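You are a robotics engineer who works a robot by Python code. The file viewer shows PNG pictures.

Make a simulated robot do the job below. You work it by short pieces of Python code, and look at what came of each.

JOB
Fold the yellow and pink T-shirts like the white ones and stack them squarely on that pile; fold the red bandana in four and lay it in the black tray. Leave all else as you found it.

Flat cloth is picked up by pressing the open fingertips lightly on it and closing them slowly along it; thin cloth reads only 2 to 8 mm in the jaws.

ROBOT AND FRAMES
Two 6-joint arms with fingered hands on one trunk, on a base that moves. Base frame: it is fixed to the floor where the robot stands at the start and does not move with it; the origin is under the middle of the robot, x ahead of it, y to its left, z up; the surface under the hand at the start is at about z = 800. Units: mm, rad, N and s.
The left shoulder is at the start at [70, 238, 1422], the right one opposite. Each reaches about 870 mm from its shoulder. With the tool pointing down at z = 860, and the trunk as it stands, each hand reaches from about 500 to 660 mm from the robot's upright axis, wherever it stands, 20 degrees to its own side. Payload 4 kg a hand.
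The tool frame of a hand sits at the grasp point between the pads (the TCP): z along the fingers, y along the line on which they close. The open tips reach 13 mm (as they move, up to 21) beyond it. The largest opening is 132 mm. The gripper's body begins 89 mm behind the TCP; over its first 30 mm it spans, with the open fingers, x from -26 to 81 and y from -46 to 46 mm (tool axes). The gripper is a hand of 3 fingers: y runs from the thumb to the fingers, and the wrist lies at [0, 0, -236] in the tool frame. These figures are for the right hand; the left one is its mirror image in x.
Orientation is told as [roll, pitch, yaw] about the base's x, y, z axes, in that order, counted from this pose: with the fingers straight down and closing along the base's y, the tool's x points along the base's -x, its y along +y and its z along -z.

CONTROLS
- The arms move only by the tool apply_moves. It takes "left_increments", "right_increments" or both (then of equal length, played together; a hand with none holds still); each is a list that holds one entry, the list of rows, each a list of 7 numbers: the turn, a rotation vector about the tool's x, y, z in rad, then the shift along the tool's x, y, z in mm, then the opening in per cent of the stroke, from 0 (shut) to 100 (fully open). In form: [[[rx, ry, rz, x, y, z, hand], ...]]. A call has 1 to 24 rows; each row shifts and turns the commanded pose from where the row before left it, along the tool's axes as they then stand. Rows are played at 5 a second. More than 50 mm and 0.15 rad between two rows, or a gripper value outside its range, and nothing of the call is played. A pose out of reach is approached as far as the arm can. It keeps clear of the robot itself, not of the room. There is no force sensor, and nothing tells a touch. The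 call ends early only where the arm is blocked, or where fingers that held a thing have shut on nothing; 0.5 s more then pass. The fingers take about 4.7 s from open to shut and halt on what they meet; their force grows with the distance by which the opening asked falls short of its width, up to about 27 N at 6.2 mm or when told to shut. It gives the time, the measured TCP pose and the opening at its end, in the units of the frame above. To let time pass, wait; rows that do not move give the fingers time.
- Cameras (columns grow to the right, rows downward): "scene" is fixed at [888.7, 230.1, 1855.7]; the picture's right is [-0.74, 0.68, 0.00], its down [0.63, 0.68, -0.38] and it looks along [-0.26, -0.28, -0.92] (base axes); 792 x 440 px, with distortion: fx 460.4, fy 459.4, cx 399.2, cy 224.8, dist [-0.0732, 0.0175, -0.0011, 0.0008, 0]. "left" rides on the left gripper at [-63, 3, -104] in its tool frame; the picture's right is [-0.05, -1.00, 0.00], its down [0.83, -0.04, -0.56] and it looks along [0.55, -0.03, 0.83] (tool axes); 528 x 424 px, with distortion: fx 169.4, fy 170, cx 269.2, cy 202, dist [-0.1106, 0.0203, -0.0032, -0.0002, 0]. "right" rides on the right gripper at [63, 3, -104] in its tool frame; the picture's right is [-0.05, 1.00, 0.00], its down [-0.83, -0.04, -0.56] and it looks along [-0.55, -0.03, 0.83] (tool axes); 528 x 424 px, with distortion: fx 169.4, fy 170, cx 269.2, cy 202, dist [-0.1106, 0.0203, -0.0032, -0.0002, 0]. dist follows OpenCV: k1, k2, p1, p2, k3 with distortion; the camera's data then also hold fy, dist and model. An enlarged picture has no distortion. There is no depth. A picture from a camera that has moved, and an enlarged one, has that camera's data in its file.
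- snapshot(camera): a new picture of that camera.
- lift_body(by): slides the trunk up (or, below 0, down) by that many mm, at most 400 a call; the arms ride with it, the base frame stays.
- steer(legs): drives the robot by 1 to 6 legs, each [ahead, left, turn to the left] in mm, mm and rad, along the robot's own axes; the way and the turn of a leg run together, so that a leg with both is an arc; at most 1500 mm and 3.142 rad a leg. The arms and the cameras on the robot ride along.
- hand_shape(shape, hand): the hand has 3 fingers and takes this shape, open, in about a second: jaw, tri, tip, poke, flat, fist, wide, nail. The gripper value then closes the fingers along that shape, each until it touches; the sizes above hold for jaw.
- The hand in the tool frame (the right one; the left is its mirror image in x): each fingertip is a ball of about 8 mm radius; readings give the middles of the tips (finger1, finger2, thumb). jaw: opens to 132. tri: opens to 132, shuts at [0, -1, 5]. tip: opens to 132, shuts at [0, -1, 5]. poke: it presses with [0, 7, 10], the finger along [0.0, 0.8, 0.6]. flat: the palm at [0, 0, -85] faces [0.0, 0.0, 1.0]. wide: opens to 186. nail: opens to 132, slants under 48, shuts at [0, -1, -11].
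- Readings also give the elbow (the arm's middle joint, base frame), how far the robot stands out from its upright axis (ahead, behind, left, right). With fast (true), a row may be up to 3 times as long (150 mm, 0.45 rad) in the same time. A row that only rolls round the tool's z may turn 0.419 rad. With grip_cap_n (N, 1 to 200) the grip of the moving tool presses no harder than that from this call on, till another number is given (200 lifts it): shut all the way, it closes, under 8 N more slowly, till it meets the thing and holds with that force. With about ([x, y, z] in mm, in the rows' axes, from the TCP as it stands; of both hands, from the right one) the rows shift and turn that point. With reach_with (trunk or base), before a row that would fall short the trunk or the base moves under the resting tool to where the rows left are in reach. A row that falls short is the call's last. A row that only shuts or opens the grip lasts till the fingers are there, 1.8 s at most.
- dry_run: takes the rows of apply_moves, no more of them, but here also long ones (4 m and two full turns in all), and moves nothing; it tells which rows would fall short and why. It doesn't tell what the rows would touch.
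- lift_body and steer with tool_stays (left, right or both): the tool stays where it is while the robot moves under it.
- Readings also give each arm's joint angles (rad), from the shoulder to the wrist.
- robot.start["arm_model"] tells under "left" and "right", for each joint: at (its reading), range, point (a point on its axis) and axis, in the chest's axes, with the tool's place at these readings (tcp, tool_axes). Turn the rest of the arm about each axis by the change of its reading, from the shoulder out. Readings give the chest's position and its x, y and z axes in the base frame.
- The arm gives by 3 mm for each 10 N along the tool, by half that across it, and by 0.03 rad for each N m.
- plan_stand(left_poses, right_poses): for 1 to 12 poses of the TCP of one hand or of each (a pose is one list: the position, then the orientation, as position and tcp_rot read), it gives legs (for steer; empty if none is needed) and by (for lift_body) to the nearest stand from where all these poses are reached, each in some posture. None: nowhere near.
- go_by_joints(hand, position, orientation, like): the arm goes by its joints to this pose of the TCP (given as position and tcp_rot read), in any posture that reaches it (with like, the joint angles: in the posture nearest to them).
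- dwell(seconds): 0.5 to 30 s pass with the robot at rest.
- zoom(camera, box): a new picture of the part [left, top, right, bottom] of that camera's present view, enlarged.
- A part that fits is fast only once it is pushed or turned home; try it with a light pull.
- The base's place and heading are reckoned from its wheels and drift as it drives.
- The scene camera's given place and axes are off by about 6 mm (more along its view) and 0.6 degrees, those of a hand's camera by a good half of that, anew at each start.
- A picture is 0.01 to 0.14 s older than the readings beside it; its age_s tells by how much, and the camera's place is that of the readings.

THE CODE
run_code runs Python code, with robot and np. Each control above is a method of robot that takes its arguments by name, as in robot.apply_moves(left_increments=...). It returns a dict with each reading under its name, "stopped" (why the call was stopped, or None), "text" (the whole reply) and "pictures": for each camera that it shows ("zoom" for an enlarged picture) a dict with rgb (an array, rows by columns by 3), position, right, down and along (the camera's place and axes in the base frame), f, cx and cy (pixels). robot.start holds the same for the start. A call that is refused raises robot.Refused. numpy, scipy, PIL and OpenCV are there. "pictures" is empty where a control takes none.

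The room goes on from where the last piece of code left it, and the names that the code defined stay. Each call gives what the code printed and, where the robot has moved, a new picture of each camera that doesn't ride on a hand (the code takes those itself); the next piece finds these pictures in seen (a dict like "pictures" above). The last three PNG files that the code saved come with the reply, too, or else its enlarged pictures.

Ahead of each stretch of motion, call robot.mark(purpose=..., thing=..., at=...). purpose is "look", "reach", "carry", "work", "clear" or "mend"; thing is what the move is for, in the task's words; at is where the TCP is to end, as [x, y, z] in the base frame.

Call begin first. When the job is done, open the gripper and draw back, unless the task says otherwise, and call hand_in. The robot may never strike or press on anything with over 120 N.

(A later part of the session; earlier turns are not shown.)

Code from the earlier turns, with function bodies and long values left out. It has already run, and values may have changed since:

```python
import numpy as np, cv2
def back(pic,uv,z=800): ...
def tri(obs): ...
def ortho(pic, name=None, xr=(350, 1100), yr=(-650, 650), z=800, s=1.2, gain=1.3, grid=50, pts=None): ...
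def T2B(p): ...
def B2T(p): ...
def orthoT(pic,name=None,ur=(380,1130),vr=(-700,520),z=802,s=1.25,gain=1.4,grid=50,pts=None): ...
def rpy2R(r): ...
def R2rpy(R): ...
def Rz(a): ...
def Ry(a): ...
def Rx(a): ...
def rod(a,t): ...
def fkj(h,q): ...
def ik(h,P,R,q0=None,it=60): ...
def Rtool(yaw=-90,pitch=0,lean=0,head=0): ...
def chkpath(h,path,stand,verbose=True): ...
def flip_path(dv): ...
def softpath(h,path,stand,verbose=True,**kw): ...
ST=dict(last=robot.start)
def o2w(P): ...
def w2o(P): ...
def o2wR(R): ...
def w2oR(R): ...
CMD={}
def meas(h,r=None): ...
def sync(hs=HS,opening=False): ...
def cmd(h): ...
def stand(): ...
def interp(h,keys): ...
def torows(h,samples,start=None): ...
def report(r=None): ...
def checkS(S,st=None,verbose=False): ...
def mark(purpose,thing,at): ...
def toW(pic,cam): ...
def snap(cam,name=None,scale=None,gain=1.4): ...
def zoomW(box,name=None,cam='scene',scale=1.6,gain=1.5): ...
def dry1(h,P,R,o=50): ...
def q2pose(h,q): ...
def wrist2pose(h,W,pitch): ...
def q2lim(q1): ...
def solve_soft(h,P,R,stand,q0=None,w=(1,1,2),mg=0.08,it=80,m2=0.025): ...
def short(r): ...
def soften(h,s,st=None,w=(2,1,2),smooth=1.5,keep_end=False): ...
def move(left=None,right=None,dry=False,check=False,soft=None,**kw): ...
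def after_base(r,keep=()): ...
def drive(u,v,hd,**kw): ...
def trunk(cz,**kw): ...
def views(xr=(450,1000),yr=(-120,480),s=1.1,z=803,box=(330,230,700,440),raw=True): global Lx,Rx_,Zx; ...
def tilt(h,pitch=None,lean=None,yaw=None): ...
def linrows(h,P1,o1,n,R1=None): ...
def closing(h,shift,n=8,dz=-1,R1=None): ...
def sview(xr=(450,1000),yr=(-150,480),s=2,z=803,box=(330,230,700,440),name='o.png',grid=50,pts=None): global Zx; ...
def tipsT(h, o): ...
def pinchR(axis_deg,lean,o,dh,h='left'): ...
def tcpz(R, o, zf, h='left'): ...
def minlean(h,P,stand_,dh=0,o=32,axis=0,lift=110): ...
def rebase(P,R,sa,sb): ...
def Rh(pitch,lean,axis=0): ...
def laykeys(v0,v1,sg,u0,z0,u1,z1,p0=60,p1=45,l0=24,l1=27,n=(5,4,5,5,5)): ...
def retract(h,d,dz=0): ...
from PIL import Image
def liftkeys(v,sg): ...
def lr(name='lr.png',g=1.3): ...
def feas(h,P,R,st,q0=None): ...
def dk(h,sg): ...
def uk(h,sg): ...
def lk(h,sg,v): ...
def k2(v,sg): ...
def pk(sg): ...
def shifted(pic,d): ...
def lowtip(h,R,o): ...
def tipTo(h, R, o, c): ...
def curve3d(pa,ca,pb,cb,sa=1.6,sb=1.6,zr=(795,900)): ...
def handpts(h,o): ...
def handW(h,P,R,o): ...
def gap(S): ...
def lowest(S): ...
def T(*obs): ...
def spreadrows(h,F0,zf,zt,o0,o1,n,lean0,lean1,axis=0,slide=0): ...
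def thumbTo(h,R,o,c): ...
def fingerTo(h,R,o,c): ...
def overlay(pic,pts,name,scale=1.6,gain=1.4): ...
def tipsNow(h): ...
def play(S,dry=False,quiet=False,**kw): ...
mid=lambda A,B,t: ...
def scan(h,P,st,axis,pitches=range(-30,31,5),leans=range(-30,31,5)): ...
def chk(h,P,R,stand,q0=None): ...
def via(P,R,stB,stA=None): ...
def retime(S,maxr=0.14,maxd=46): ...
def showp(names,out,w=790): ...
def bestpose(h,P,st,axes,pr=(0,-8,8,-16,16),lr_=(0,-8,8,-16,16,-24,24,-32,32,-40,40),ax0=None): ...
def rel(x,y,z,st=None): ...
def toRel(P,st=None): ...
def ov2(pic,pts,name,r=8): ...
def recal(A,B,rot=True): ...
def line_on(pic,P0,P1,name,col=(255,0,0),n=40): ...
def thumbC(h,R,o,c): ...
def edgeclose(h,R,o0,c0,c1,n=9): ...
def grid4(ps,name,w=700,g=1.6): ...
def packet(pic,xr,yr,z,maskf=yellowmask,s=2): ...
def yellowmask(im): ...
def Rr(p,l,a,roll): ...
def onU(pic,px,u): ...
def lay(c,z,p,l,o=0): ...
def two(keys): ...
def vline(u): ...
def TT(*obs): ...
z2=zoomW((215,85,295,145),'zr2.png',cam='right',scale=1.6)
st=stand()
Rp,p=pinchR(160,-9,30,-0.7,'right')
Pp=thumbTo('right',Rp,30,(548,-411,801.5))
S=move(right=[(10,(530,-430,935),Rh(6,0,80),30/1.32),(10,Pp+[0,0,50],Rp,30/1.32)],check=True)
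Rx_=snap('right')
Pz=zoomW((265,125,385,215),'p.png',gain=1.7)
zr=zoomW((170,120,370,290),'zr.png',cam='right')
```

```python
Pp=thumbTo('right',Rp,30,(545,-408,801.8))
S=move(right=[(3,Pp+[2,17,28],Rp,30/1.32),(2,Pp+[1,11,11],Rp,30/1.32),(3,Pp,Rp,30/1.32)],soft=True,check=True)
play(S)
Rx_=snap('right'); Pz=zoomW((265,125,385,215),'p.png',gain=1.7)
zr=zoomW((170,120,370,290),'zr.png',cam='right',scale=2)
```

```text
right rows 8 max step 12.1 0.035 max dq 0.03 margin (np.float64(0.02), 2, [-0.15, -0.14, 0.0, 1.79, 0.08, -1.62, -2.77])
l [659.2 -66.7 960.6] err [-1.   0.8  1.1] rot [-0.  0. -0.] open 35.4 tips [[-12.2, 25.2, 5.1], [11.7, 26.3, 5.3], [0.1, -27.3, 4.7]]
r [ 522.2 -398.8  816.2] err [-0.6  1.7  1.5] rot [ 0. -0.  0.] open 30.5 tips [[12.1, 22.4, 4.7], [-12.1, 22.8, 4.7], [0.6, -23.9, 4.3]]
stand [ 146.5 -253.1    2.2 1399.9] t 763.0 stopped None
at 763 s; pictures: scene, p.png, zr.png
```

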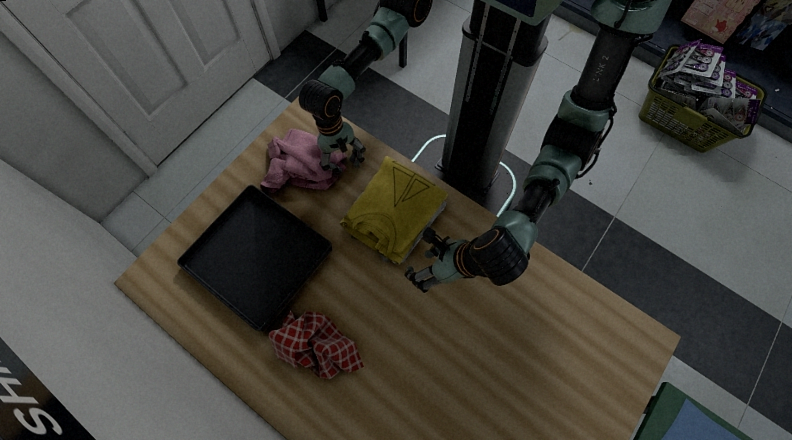

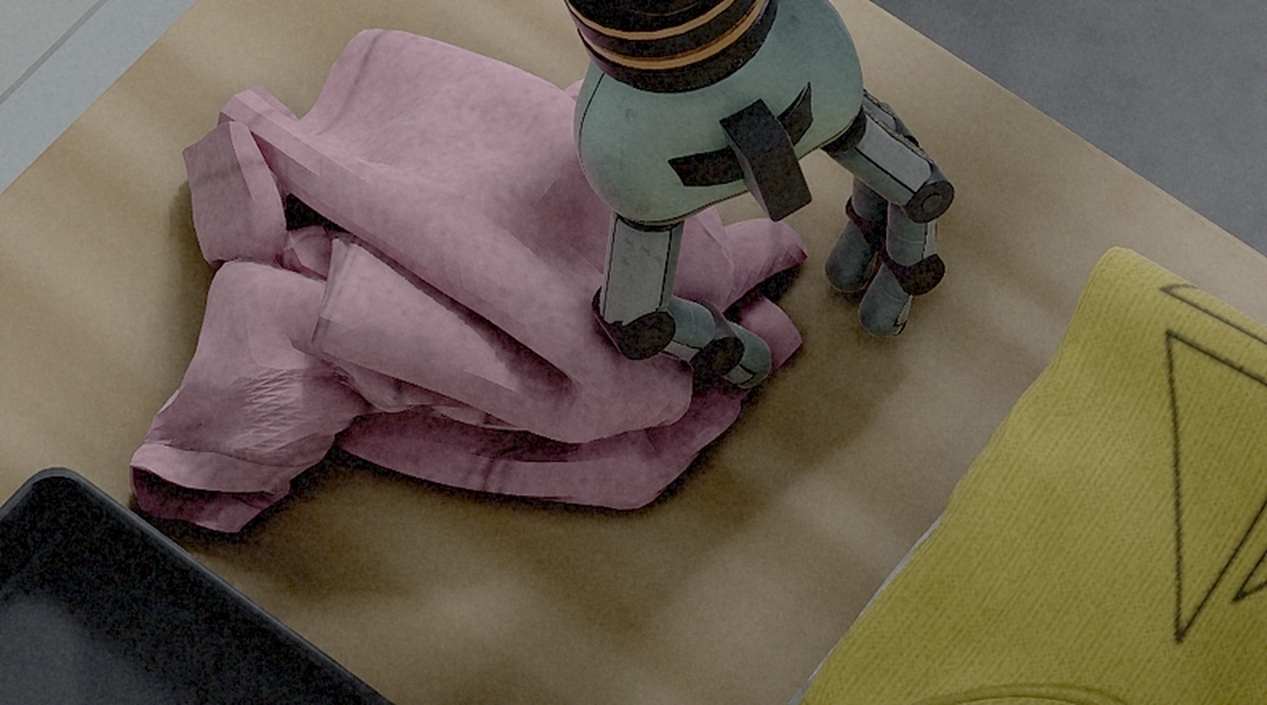

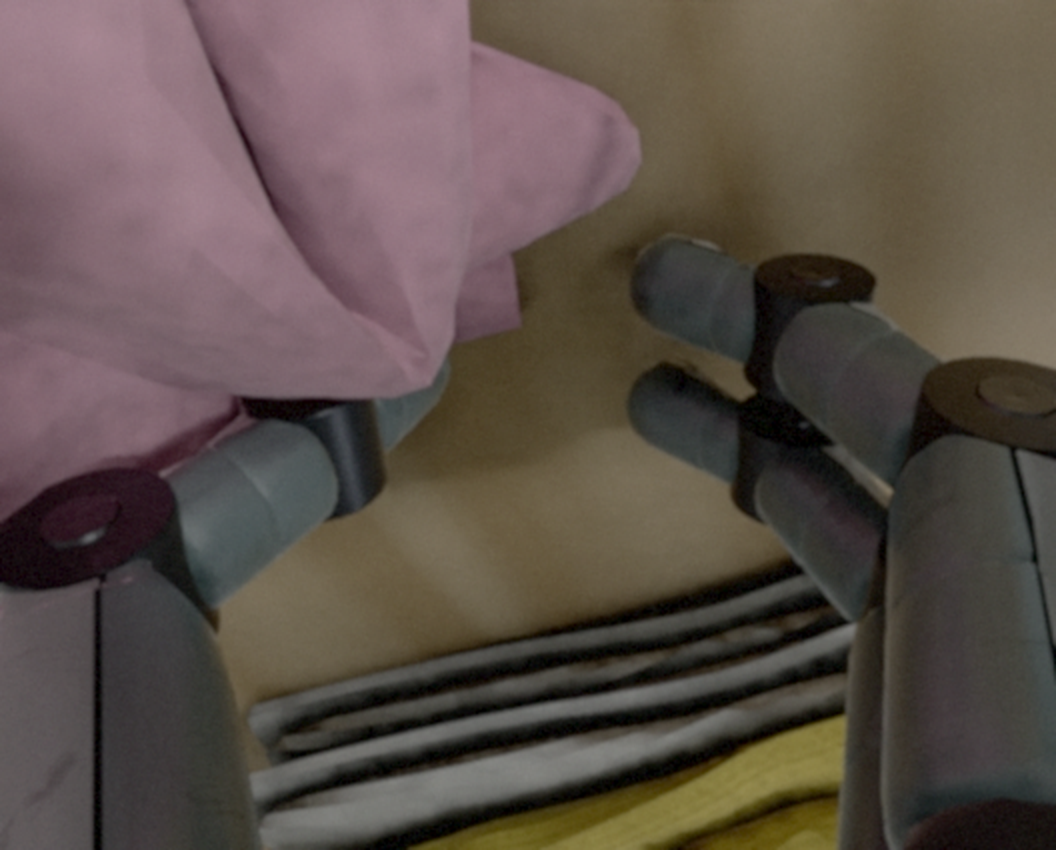

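```python
s=linrows('right',cmd('right')[0]+[0,-1,-2],CMD['right'][2],1)
P1=s[-1][0]
s+=[(P1+np.array([11,-7,-1.0])*t,s[0][1],30/1.32*(1-t)) for t in np.arange(1,10)/9]; s+=[s[-1]]*2
play({'right':s})
S=move(right=[(5,cmd('right')[0]+[-14,12,50],Rh(3,-12,160),0)],soft=True,check=True); play(S)
Rx_=snap('right'); Pz=zoomW((265,125,385,215),'p.png',gain=1.7)
zr=zoomW((170,120,370,290),'zr.png',cam='right',scale=2)
```

```text
l [659.2 -66.7 960.5] err [-1.   0.8  1. ] rot [-0.  0. -0.] open 35.4 tips [[-12.2, 25.2, 5.1], [11.7, 26.3, 5.3], [0.1, -27.3, 4.7]]
r [ 533.1 -407.7  813.3] err [-0.6  0.8  1.6] rot [ 0. -0.  0.] open 0.0 tips [[11.6, 0.3, 1.5], [-12.1, 3.8, 2.6], [0.4, -0.6, 0.1]]
stand [ 146.5 -253.1    2.2 1399.9] t 765.9 stopped None
right rows 5 max step 14.0 0.014 max dq 0.06 margin (np.float64(0.04), 4, [-0.18, -0.12, 0.0, 1.87, 0.1, -1.67, -2.76])
STOPPED time: 767.3
left_position: [676.7, 85.9, 960.6]
left_tcp_rot: [0.117, -0.522, -1.361]
left_opening: 35.4
left_shape: jaw
left_fingertips: [[-12.2, 25.2, 5.1], [11.7, 26.3, 5.3], [0.1, -27.3, 4.7]]
left_joint angles: [0.258, 0.14, 0.0, 1.609, 0.674, -1.735, 0.103]
left_elbow: [325.0, 110.0, 1101.0]
right_position: [615.3, -266.8, 861.5]
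right_tcp_rot: [0.051, -0.204, 1.447]
right_opening: 0.0
right_shape: jaw
right_fingertips: [[12.5, -1.2, 2.0], [-12.1, 1.1, 3.5], [-0.8, 1.1, 0.5]]
right_joint angles: [-0.202, -0.127, 0.0, 1.904, 0.084, -1.672, -2.773]
right_elbow: [312.0, -391.0, 1083.0]
right joints allow a turn about the tool's z of: [5.76, -0.175]
trunk travel left (down, up): [-846.0, 94.0]
robot x, y, heading: [220.4, -213.2, 0.27]
stands out: [570.0, 260.0, 340.0, 300.0]
chest position: [227.6, -209.2, 1399.9]
chest axes: [[0.9645, 0.264, -0.0017], [-0.264, 0.9645, -0.0003], [0.0015, 0.0007, 1.0]]
stopped in row 5 (right hand): the held thing left the tool; the commanded pose is now the measured one
l [659.2 -66.7 960.6] err [-1.   0.8  1.1] rot [-0.  0. -0.] open 35.4 tips [[-12.2, 25.2, 5.1], [11.7, 26.3, 5.3], [0.1, -27.3, 4.7]]
r [ 518.5 -395.9  861.5] err [-1.2  0.6 -0.2] rot [-0.01 -0.    0.  ] open 0.0 tips [[12.5, -1.2, 2.0], [-12.1, 1.1, 3.5], [-0.8, 1.1, 0.5]]
stand [ 146.5 -253.1    2.2 1399.9] t 767.3 stopped stopped in row 5 (right hand): the held thing left the tool; the commanded pose is now the measured one
Traceback (most recent call last):
  File "code305", line 5, in <module>
    S=move(right=[(5,cmd('right')[0]+[-14,12,50],Rh(3,-12,160),0)],soft=True,check=True); play(S)
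                                                                                          ~~~~^^^
  File "code185", line 14, in play
    def play(S,dry=False,quiet=False,**kw): return _play(S if kw.get('fast') else retime(S),dry,quiet,**kw)
                                                   ~~~~~^^^^^^^^^^^^^^^^^^^^^^^^^^^^^^^^^^^^^^^^^^^^^^^^^^^
  File "code16", line 17, in play
    print('STOPPED',r['text']); report(); sync(); raise RuntimeError('stopped')
                                                  ^^^^^^^^^^^^^^^^^^^^^^^^^^^^^
RuntimeError: stopped
at 767 s; pictures: scene
```

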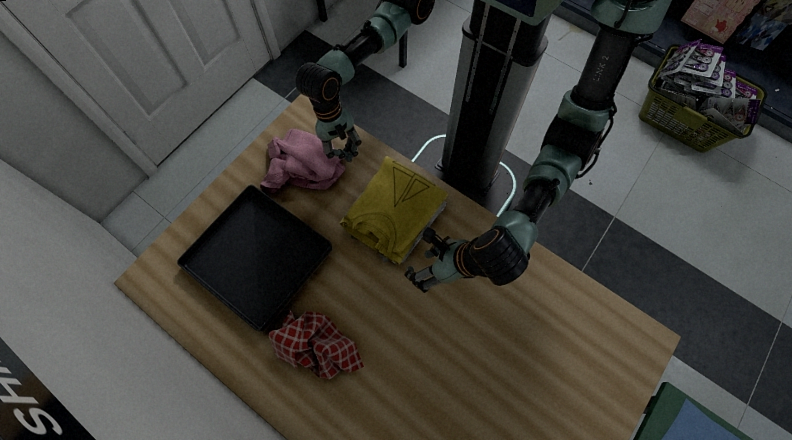

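```python
Rx_=snap('right'); Pz=zoomW((280,135,370,205),'p.png',gain=1.7)
zr=zoomW((170,100,370,270),'zr.png',cam='right',scale=2)
ortho(Pz,'zo.png',xr=(470,640),yr=(-500,-350),z=810,s=6,gain=1.6,grid=10)
```

```text
at 767 s; pictures: p.png, zr.png, zo.png
```

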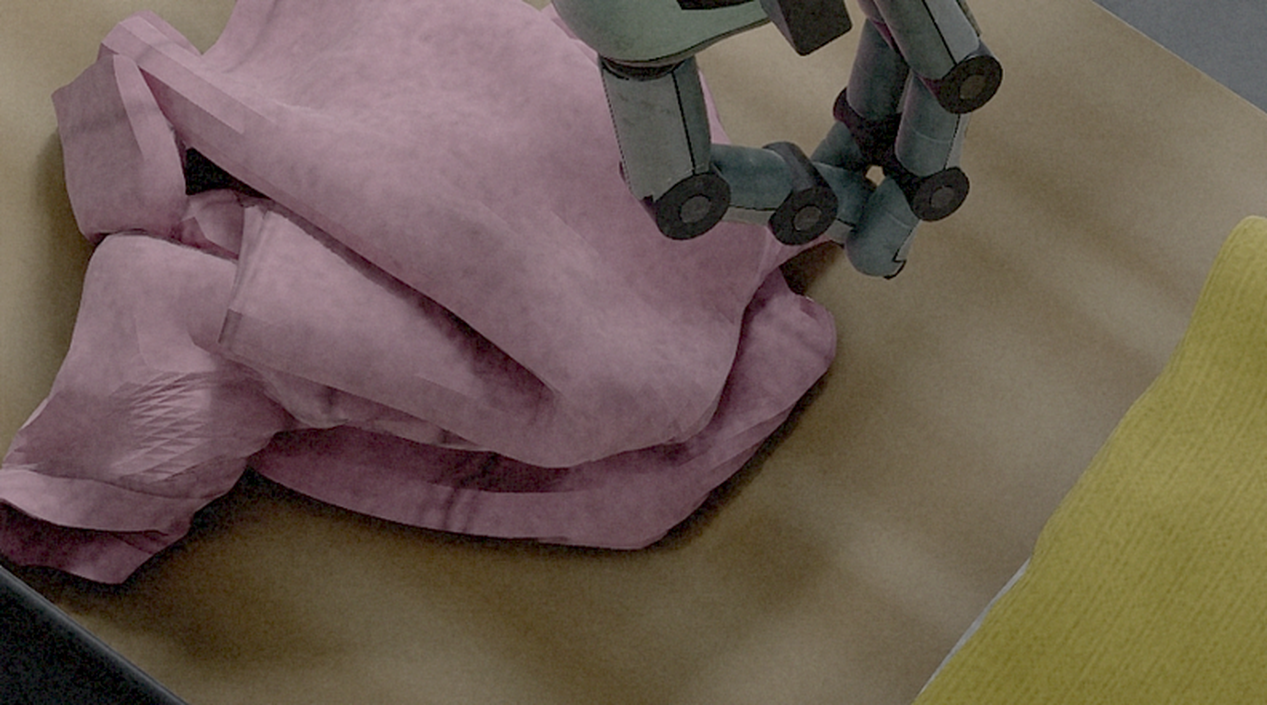

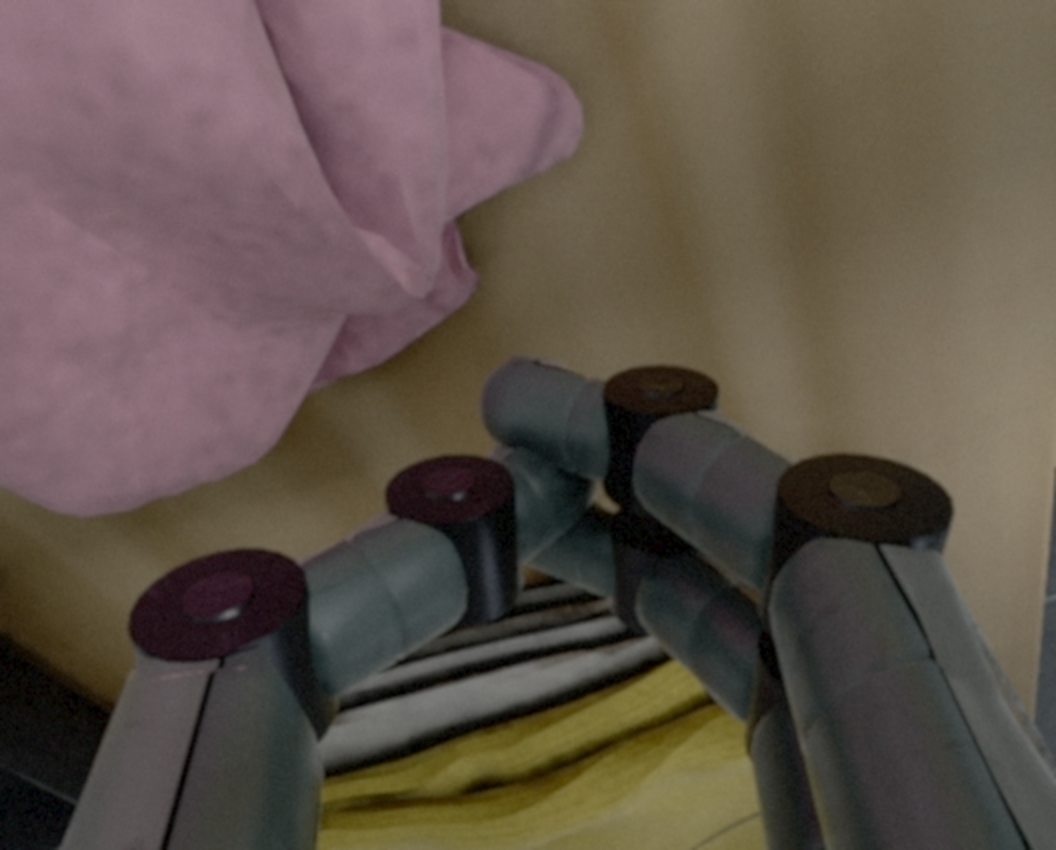

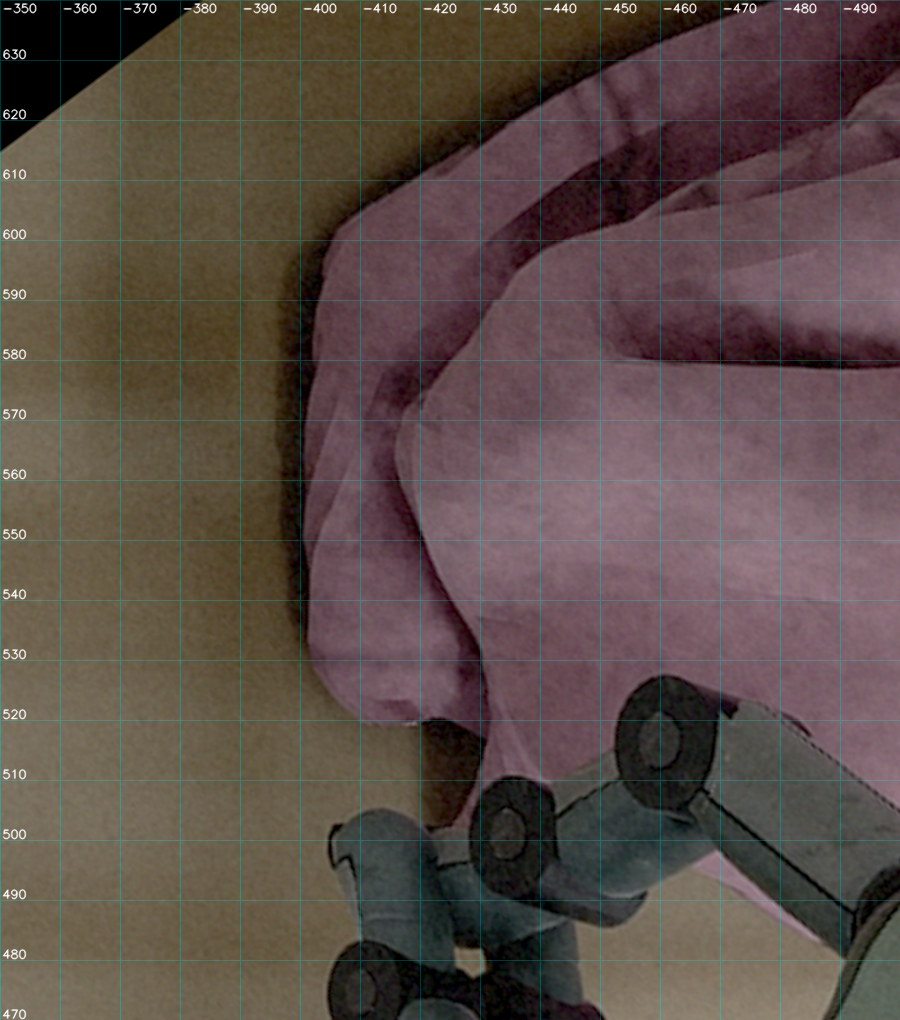

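```python
Rp,p=pinchR(127,-13,32,-0.7,'right'); Pp=thumbTo('right',Rp,32,(542,-423,800.6)); print(p,Pp,np.round(Pp+tipsT('right',32)@Rp.T), feas('right',Pp,Rp,stand()))
mark('mend','pink T-shirt',Pp)
S=move(right=[(6,Pp+[-8,24,34],Rp,32/1.32),(4,Pp+[0,0,22],Rp,32/1.32),(4,Pp,Rp,32/1.32)],soft=True,check=True); print(lowest(S))
for P,R,o in S['right']: print(np.round(P+tipsT('right',o*1.32)@R.T).tolist())
play(S)
Rx_=snap('right'); Pz=zoomW((280,135,370,205),'p.png',gain=1.7)
zr=zoomW((170,120,370,290),'zr.png',cam='right',scale=2)
```

```text
4.046400726408752 [ 526.67 -404.01  813.84] [[ 503. -391.  808.]
 [ 522. -377.  813.]
 [ 542. -423.  809.]] True
right rows 14 max step 9.2 0.137 max dq 0.12 margin (np.float64(0.01), 5, [-0.3, -0.15, 0.0, 1.91, 0.13, -1.43, -2.24])
{'right': [845, 843, 841, 839, 836, 833, 830, 827, 825, 821, 816, 809, 803, 799]}
[[504.0, -399.0, 853.0], [514.0, -378.0, 859.0], [529.0, -398.0, 856.0]]
[[501.0, -393.0, 851.0], [513.0, -373.0, 857.0], [531.0, -397.0, 854.0]]
[[499.0, -385.0, 849.0], [514.0, -367.0, 855.0], [532.0, -396.0, 851.0]]
[[498.0, -377.0, 847.0], [514.0, -361.0, 854.0], [533.0, -396.0, 848.0]]
[[497.0, -370.0, 844.0], [515.0, -356.0, 852.0], [533.0, -397.0, 845.0]]
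[[496.0, -366.0, 842.0], [514.0, -353.0, 849.0], [534.0, -398.0, 842.0]]
[[497.0, -370.0, 839.0], [515.0, -357.0, 846.0], [536.0, -402.0, 839.0]]
[[500.0, -378.0, 837.0], [518.0, -365.0, 843.0], [538.0, -411.0, 837.0]]
[[502.0, -387.0, 833.0], [521.0, -373.0, 839.0], [541.0, -419.0, 834.0]]
[[503.0, -391.0, 830.0], [522.0, -377.0, 836.0], [542.0, -423.0, 831.0]]
[[503.0, -391.0, 825.0], [522.0, -377.0, 830.0], [542.0, -423.0, 825.0]]
[[503.0, -391.0, 818.0], [522.0, -377.0, 823.0], [542.0, -423.0, 818.0]]
[[503.0, -391.0, 812.0], [522.0, -377.0, 817.0], [542.0, -423.0, 812.0]]
[[503.0, -391.0, 808.0], [522.0, -377.0, 813.0], [542.0, -423.0, 809.0]]
l [658.4 -66.6 960.8] err [-0.8  0.1  0.2] rot [-0. -0. -0.] open 35.4 tips [[-12.2, 25.2, 5.1], [11.7, 26.3, 5.3], [0.1, -27.3, 4.7]]
r [ 527.8 -405.2  817.8] err [ 1.1 -1.2  4. ] rot [-0.   -0.01 -0.  ] open 31.6 tips [[12.4, 24.2, 6.3], [-12.7, 24.5, 4.0], [-0.5, -22.7, 2.9]]
stand [ 146.4 -253.1    2.2 1400.1] t 770.4 stopped None
at 771 s; pictures: scene, p.png, zr.png
```

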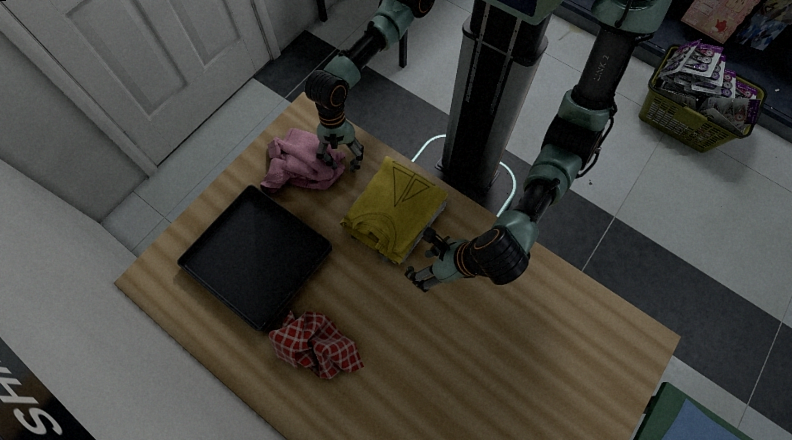

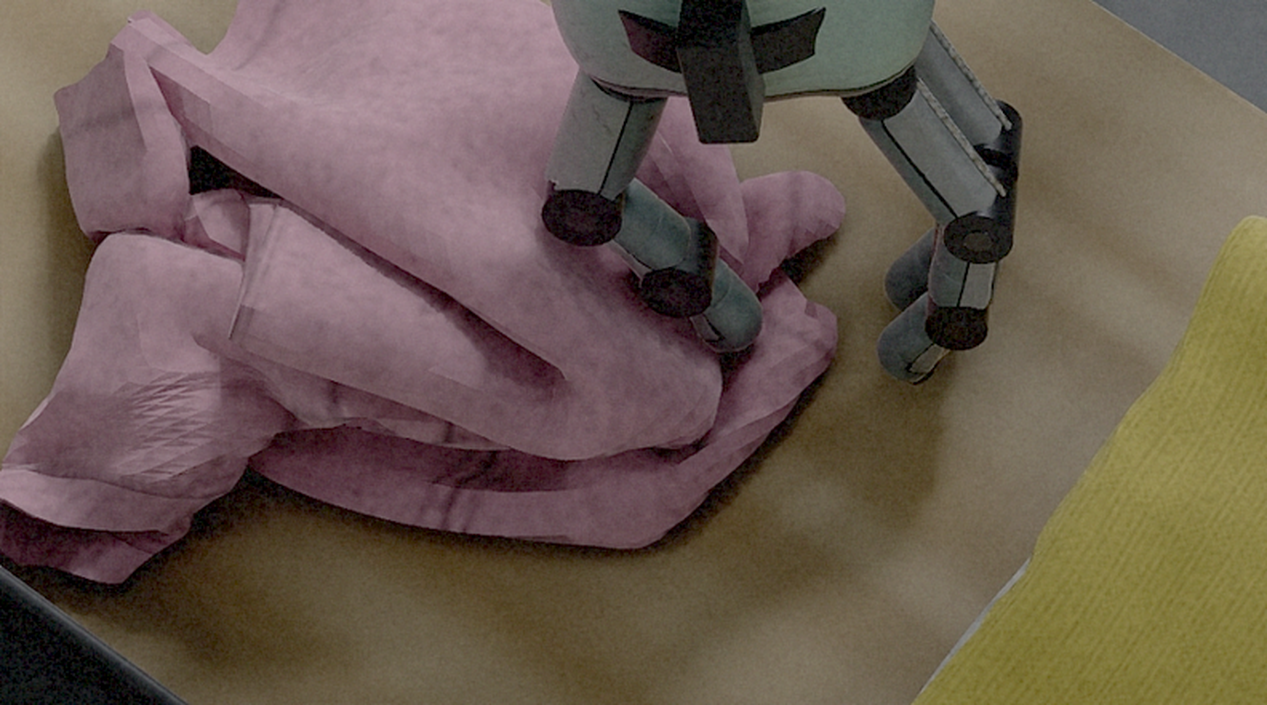

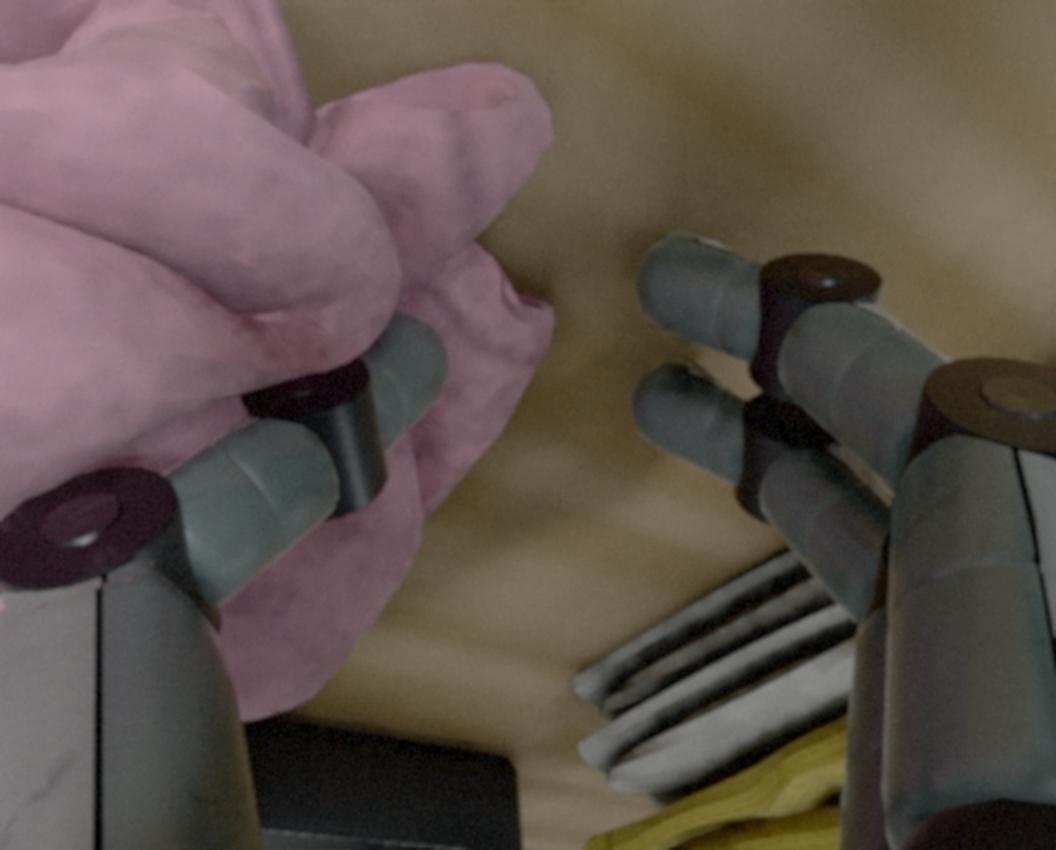

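```python
r=play({'right':closing('right',(3,-4),9,dz=-0.5)})
if r['right_opening']>1.5:
    S=move(right=[(5,cmd('right')[0]+[-16,8,52],Rh(3,-14,127),0)],soft=True,check=True); play(S)
Rx_=snap('right'); Pz=zoomW((280,135,370,205),'p.png',gain=1.7)
zr=zoomW((170,120,370,290),'zr.png',cam='right',scale=2)
```

```text
l [659.1 -66.5 960.6] err [-0.1  0.2  0. ] rot [-0. -0.  0.] open 35.4 tips [[-12.2, 25.2, 5.1], [11.7, 26.3, 5.3], [0.1, -27.3, 4.7]]
r [ 529.7 -407.6  814.7] err [-0.   0.4  1.4] rot [ 0. -0. -0.] open 0.8 tips [[11.0, 5.0, 3.1], [-11.7, -3.0, 0.3], [0.6, 0.1, -0.8]]
stand [ 146.5 -253.1    2.2 1399.9] t 774.8 stopped None
at 775 s; pictures: scene, p.png, zr.png
```

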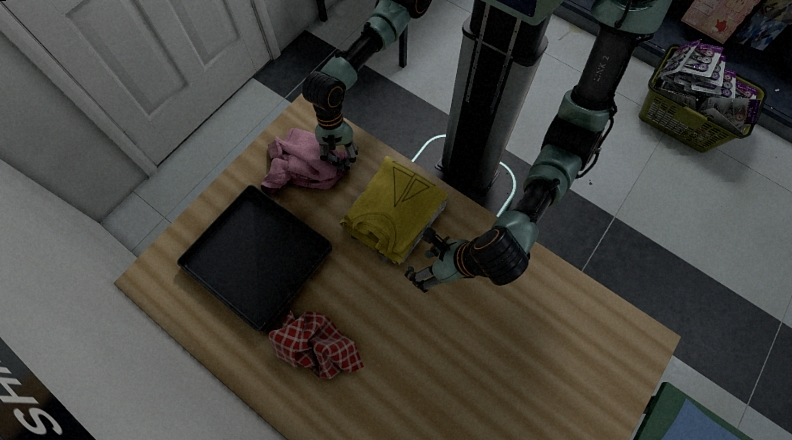

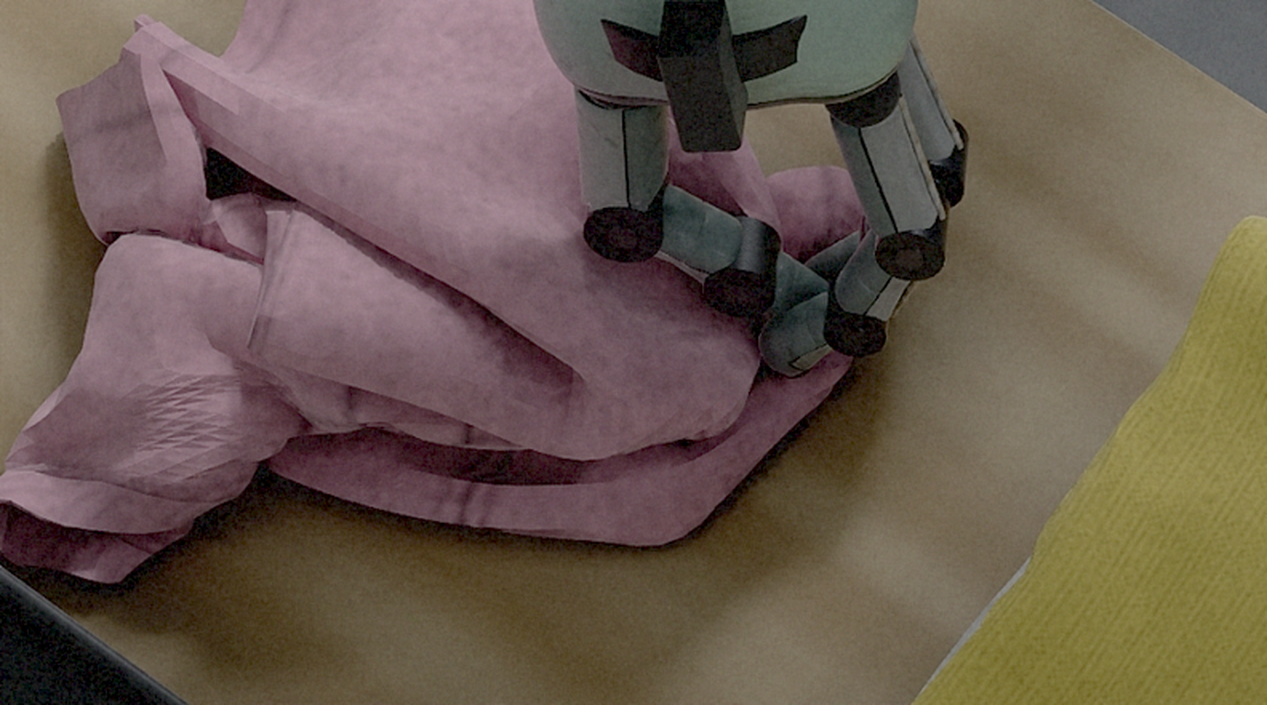

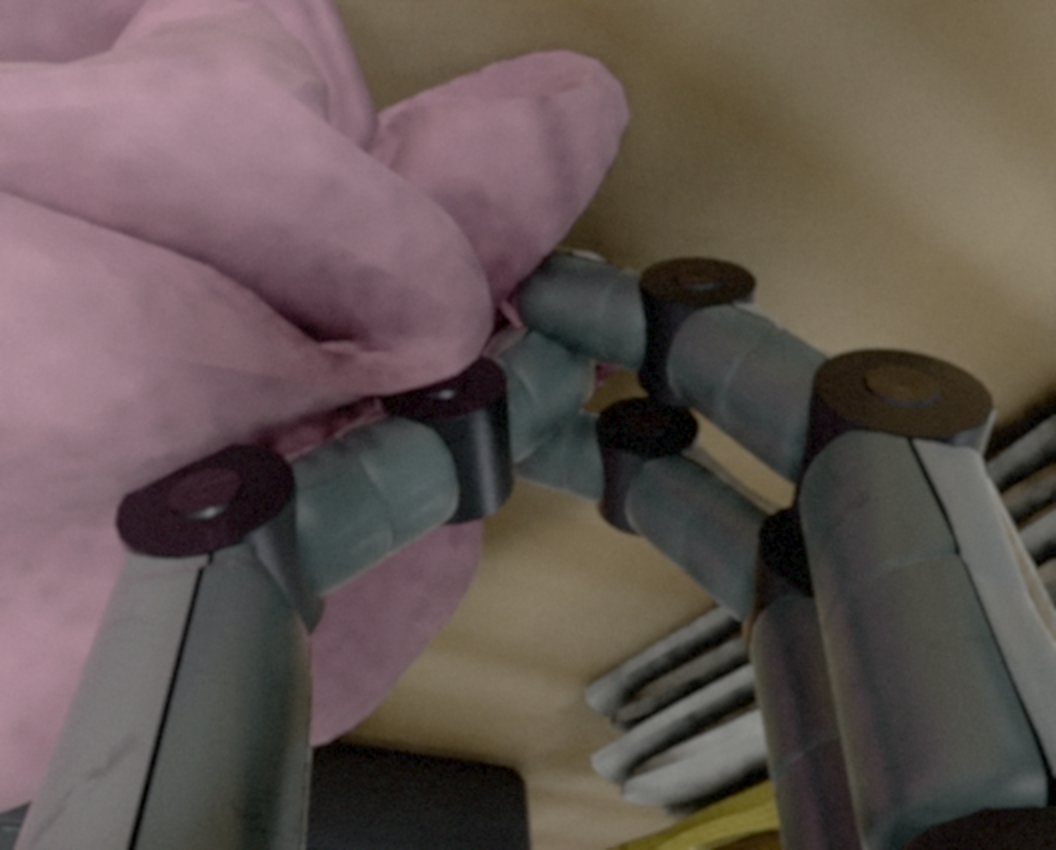

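```python
P0=cmd('right')[0]
S=move(right=[(2,P0+[-1,1,16],None,0),(6,P0+[-18,8,44],Rh(4,-13,135),36/1.32)],soft=True,check=True); play(S)
Rx_=snap('right'); Pz=zoomW((280,135,370,205),'p.png',gain=1.7)
zr=zoomW((170,100,370,270),'zr.png',cam='right',scale=2)
a=ortho(Pz,None,xr=(470,620),yr=(-480,-350),z=810,s=6,gain=1.6,grid=10); b=ortho(zr,None,xr=(470,620),yr=(-480,-350),z=810,s=6,gain=1.6,grid=10)
Image.fromarray(np.hstack([a,b])).save('zo.png')
```

```text
right rows 8 max step 8.8 0.033 max dq 0.03 margin (np.float64(0.04), 7, [-0.27, -0.12, 0.0, 1.94, 0.09, -1.56, -2.35])
l [659.2 -66.7 960.6] err [0. 0. 0.] rot [-0. -0.  0.] open 35.4 tips [[-12.2, 25.2, 5.1], [11.7, 26.3, 5.3], [0.1, -27.3, 4.7]]
r [ 511.2 -400.4  857.6] err [-0.5 -0.3  0.3] rot [-0.  0. -0.] open 34.3 tips [[12.0, 26.5, 5.9], [-12.0, 26.3, 5.2], [0.0, -27.3, 5.0]]
stand [ 146.5 -253.1    2.2 1399.9] t 776.8 stopped None
at 777 s; pictures: scene, p.png, zr.png, zo.png
```

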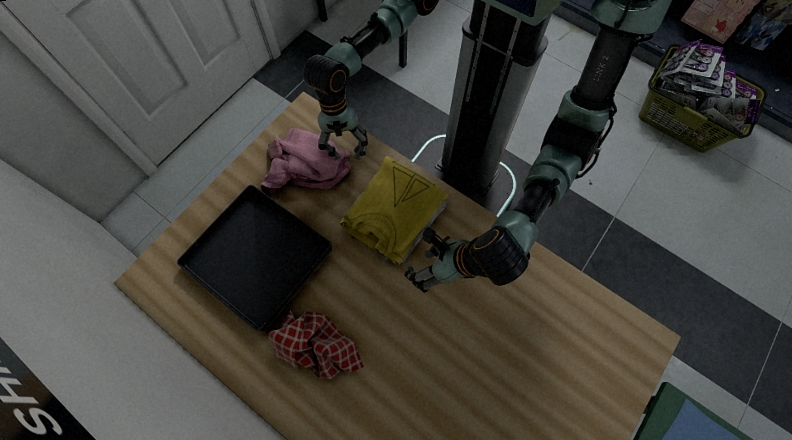

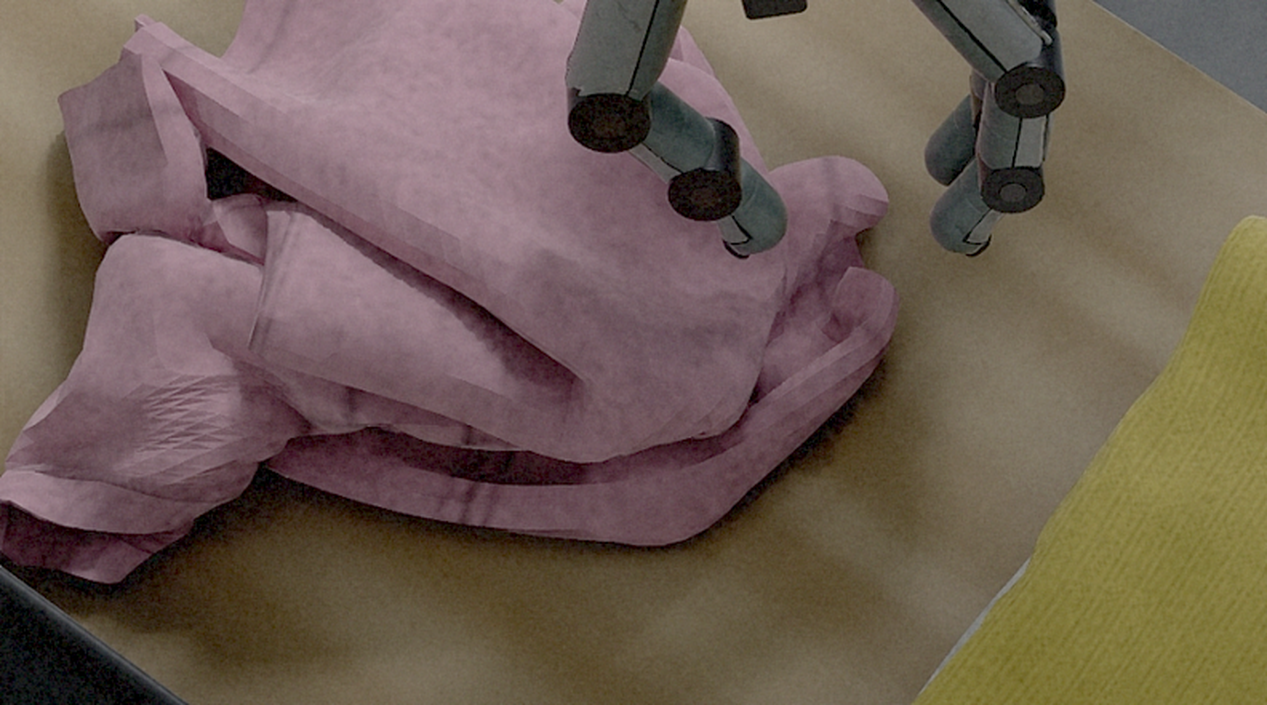

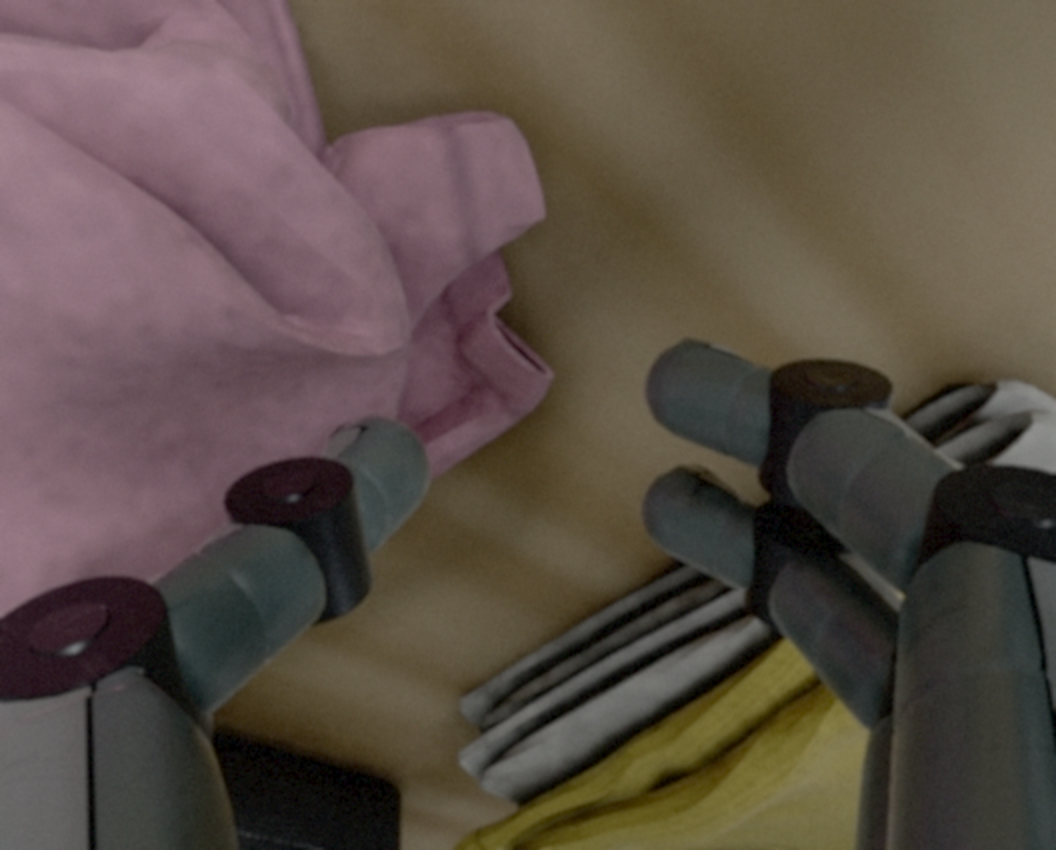

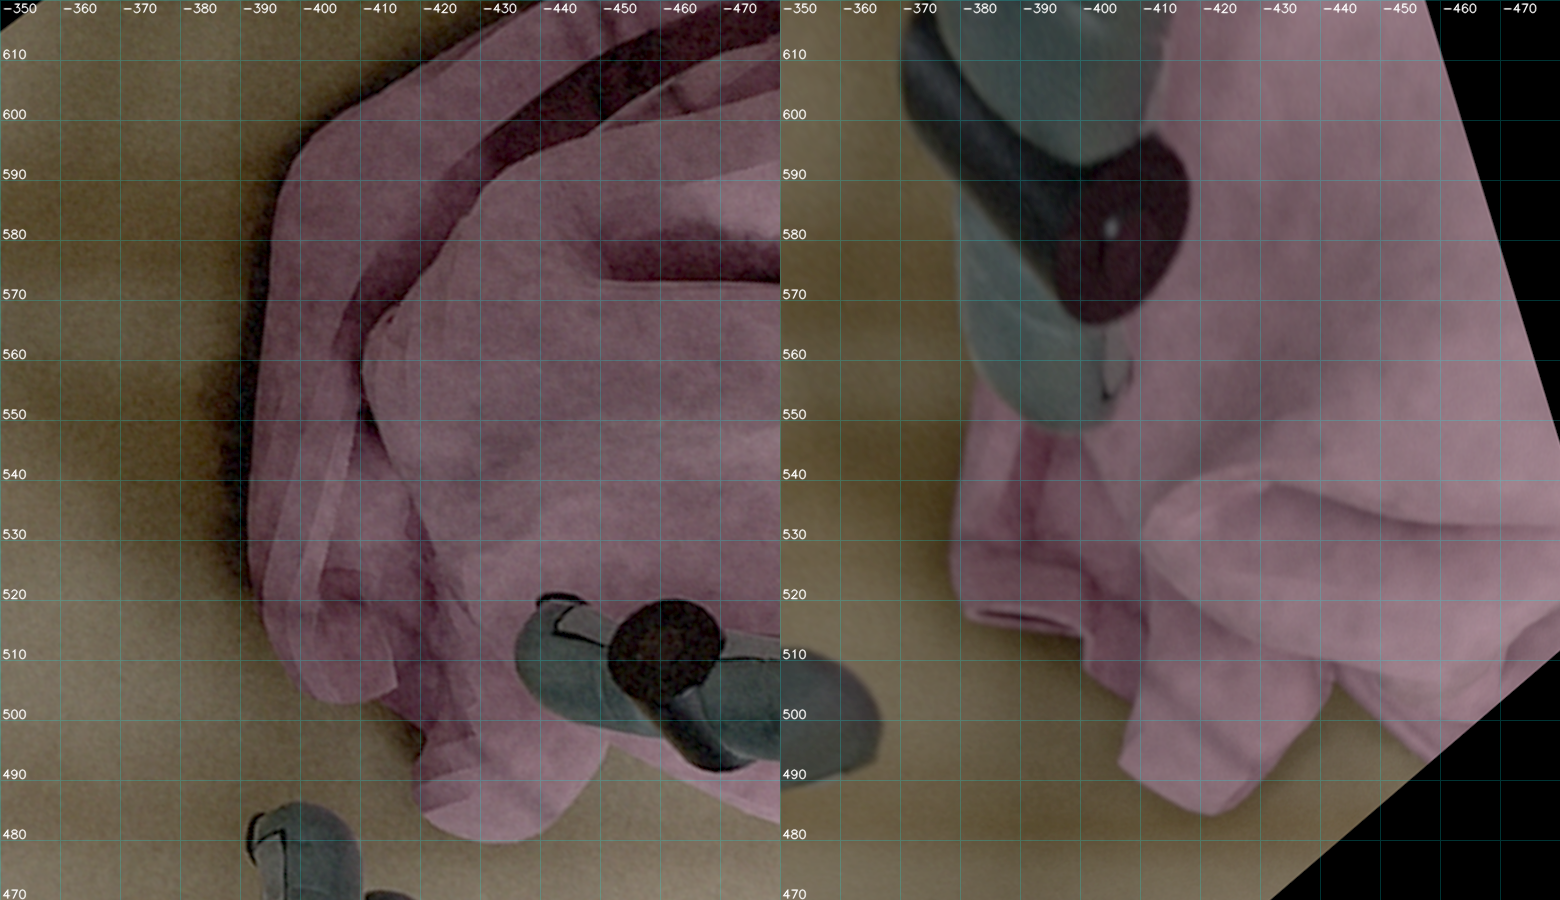

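```python
TT((Pz,(848,268),1.6),(zr,(497,315),2))
TT((Pz,(893,287),1.6),(zr,(552,375),2))
TT((Pz,(856,233),1.6),(zr,(511,298),2))
TT((Pz,(887,207),1.6),(zr,(545,215),2))
for ax in (95,105,115):
  for l in (-10,-15,-20,-25):
    R,p=pinchR(ax,l,28,-3,'right'); P=thumbTo('right',R,28,(532,-412,803))
    q,e,mg=chk('right',P,R,stand()); print(ax,l,round(p,1),np.round(q,2),round(e,1),np.round(mg[:2],2))
```

```text
[ 510. -408.  824.] [[6.6, -1.0], [-7.7, 1.1]]
[ 510. -393.  829.] [[4.0, -0.9], [-4.5, 0.7]]
[ 503. -411.  829.] [[5.7, -1.0], [-7.0, 1.1]]
[ 490. -413.  823.] [[3.5, -0.8], [-4.5, 0.8]]
95 -10 0.7 [-0.25 -0.29  0.    1.76 -0.25 -1.34 -1.68] 0.0 [ 0.9  -0.13]
95 -15 2.0 [-0.31 -0.28  0.    1.8  -0.2  -1.23 -1.69] 0.0 [ 0.84 -0.12]
95 -20 3.2 [-0.37 -0.27  0.    1.83 -0.15 -1.12 -1.71] 0.0 [ 0.78 -0.11]
95 -25 4.4 [-0.42 -0.25  0.    1.85 -0.09 -1.   -1.72] 0.0 [ 0.73 -0.09]
105 -10 0.7 [-0.25 -0.26  0.    1.78 -0.2  -1.35 -1.85] 0.0 [ 0.9 -0.1]
105 -15 2.0 [-0.31 -0.24  0.    1.82 -0.12 -1.26 -1.87] 0.0 [ 0.84 -0.08]
105 -20 3.2 [-0.36 -0.21  0.    1.84 -0.04 -1.16 -1.88] 0.0 [ 0.79 -0.05]
105 -25 4.4 [-0.41 -0.18  0.    1.86  0.04 -1.04 -1.9 ] 0.0 [ 0.74 -0.02]
115 -10 0.7 [-0.26 -0.24  0.    1.78 -0.14 -1.37 -2.03] 0.0 [ 0.89 -0.08]
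115 -15 2.0 [-0.31 -0.2   0.    1.82 -0.04 -1.29 -2.04] 0.0 [ 0.84 -0.04]
115 -20 3.2 [-0.35 -0.16  0.    1.84  0.06 -1.2  -2.05] 0.0 [0.8 0. ]
115 -25 4.4 [-0.4  -0.12  0.    1.85  0.16 -1.1  -2.07] 0.0 [0.75 0.04]
at 777 s; pictures: none, as the robot has not moved
```

```python
mark('mend','pink T-shirt',(527,-392,815))
drive(146,-180,2.2,tool_stays='right')
Rp,p=pinchR(100,-2,28,-3,'right'); Pp=thumbTo('right',Rp,28,(530,-412,803)); print(p,Pp,np.round(Pp+tipsT('right',28)@Rp.T), feas('right',Pp,Rp,stand()))
S=move(right=[(5,Pp+[0,2,30],Rp,28/1.32),(4,Pp,Rp,28/1.32)],soft=True,check=True); print(lowest(S))
for P,R,o in S['right']: print(np.round(P+tipsT('right',o*1.32)@R.T).tolist())
play(S)
Rx_=snap('right'); Pz=zoomW((280,135,370,205),'p.png',gain=1.7)
zr=zoomW((170,120,370,290),'zr.png',cam='right',scale=2)
```

```text
l [657.8   7.1 960.7] err [0. 0. 0.] rot [0. 0. 0.] open 35.4 tips [[-12.2, 25.2, 5.1], [11.7, 26.3, 5.3], [0.1, -27.3, 4.7]]
r [ 511.1 -399.2  857.3] err [0. 0. 0.] rot [0. 0. 0.] open 34.8 tips [[12.0, 26.5, 5.9], [-12.0, 26.3, 5.2], [0.0, -27.3, 5.0]]
stand [ 149.7 -177.6    2.2 1399.9] t 778.8 stopped None
-1.3817118321963306 [ 525.92 -389.59  814.05] [[ 510. -370.  808.]
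 [ 534. -366.  809.]
 [ 530. -412.  811.]] True
right rows 9 max step 9.4 0.178 max dq 0.14 margin (np.float64(0.09), 4, [-0.18, -0.07, 0.0, 1.84, -0.09, -1.63, -1.73])
{'right': [841, 840, 837, 834, 830, 824, 814, 805, 800]}
[[489.0, -384.0, 850.0], [507.0, -370.0, 855.0], [530.0, -417.0, 851.0]]
[[495.0, -379.0, 848.0], [515.0, -367.0, 852.0], [530.0, -416.0, 849.0]]
[[502.0, -373.0, 845.0], [524.0, -365.0, 847.0], [530.0, -414.0, 847.0]]
[[508.0, -369.0, 842.0], [531.0, -364.0, 843.0], [530.0, -412.0, 844.0]]
[[510.0, -368.0, 838.0], [534.0, -364.0, 839.0], [530.0, -410.0, 841.0]]
[[510.0, -368.0, 831.0], [534.0, -364.0, 832.0], [530.0, -410.0, 834.0]]
[[510.0, -369.0, 822.0], [534.0, -365.0, 823.0], [530.0, -411.0, 825.0]]
[[510.0, -370.0, 813.0], [534.0, -365.0, 814.0], [530.0, -412.0, 816.0]]
[[510.0, -370.0, 808.0], [534.0, -366.0, 809.0], [530.0, -412.0, 811.0]]
l [657.6   6.7 960.7] err [-0.3 -0.3  0. ] rot [ 0. -0.  0.] open 35.4 tips [[-12.2, 25.2, 5.1], [11.7, 26.3, 5.3], [0.1, -27.3, 4.7]]
r [ 526.4 -390.2  815.9] err [ 0.4 -0.6  1.9] rot [-0.01 -0.    0.  ] open 27.3 tips [[11.7, 21.7, 5.1], [-11.3, 22.5, 5.0], [0.0, -22.6, 4.5]]
stand [ 149.7 -178.     2.2 1400. ] t 781.1 stopped None
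at 781 s; pictures: scene, p.png, zr.png
```

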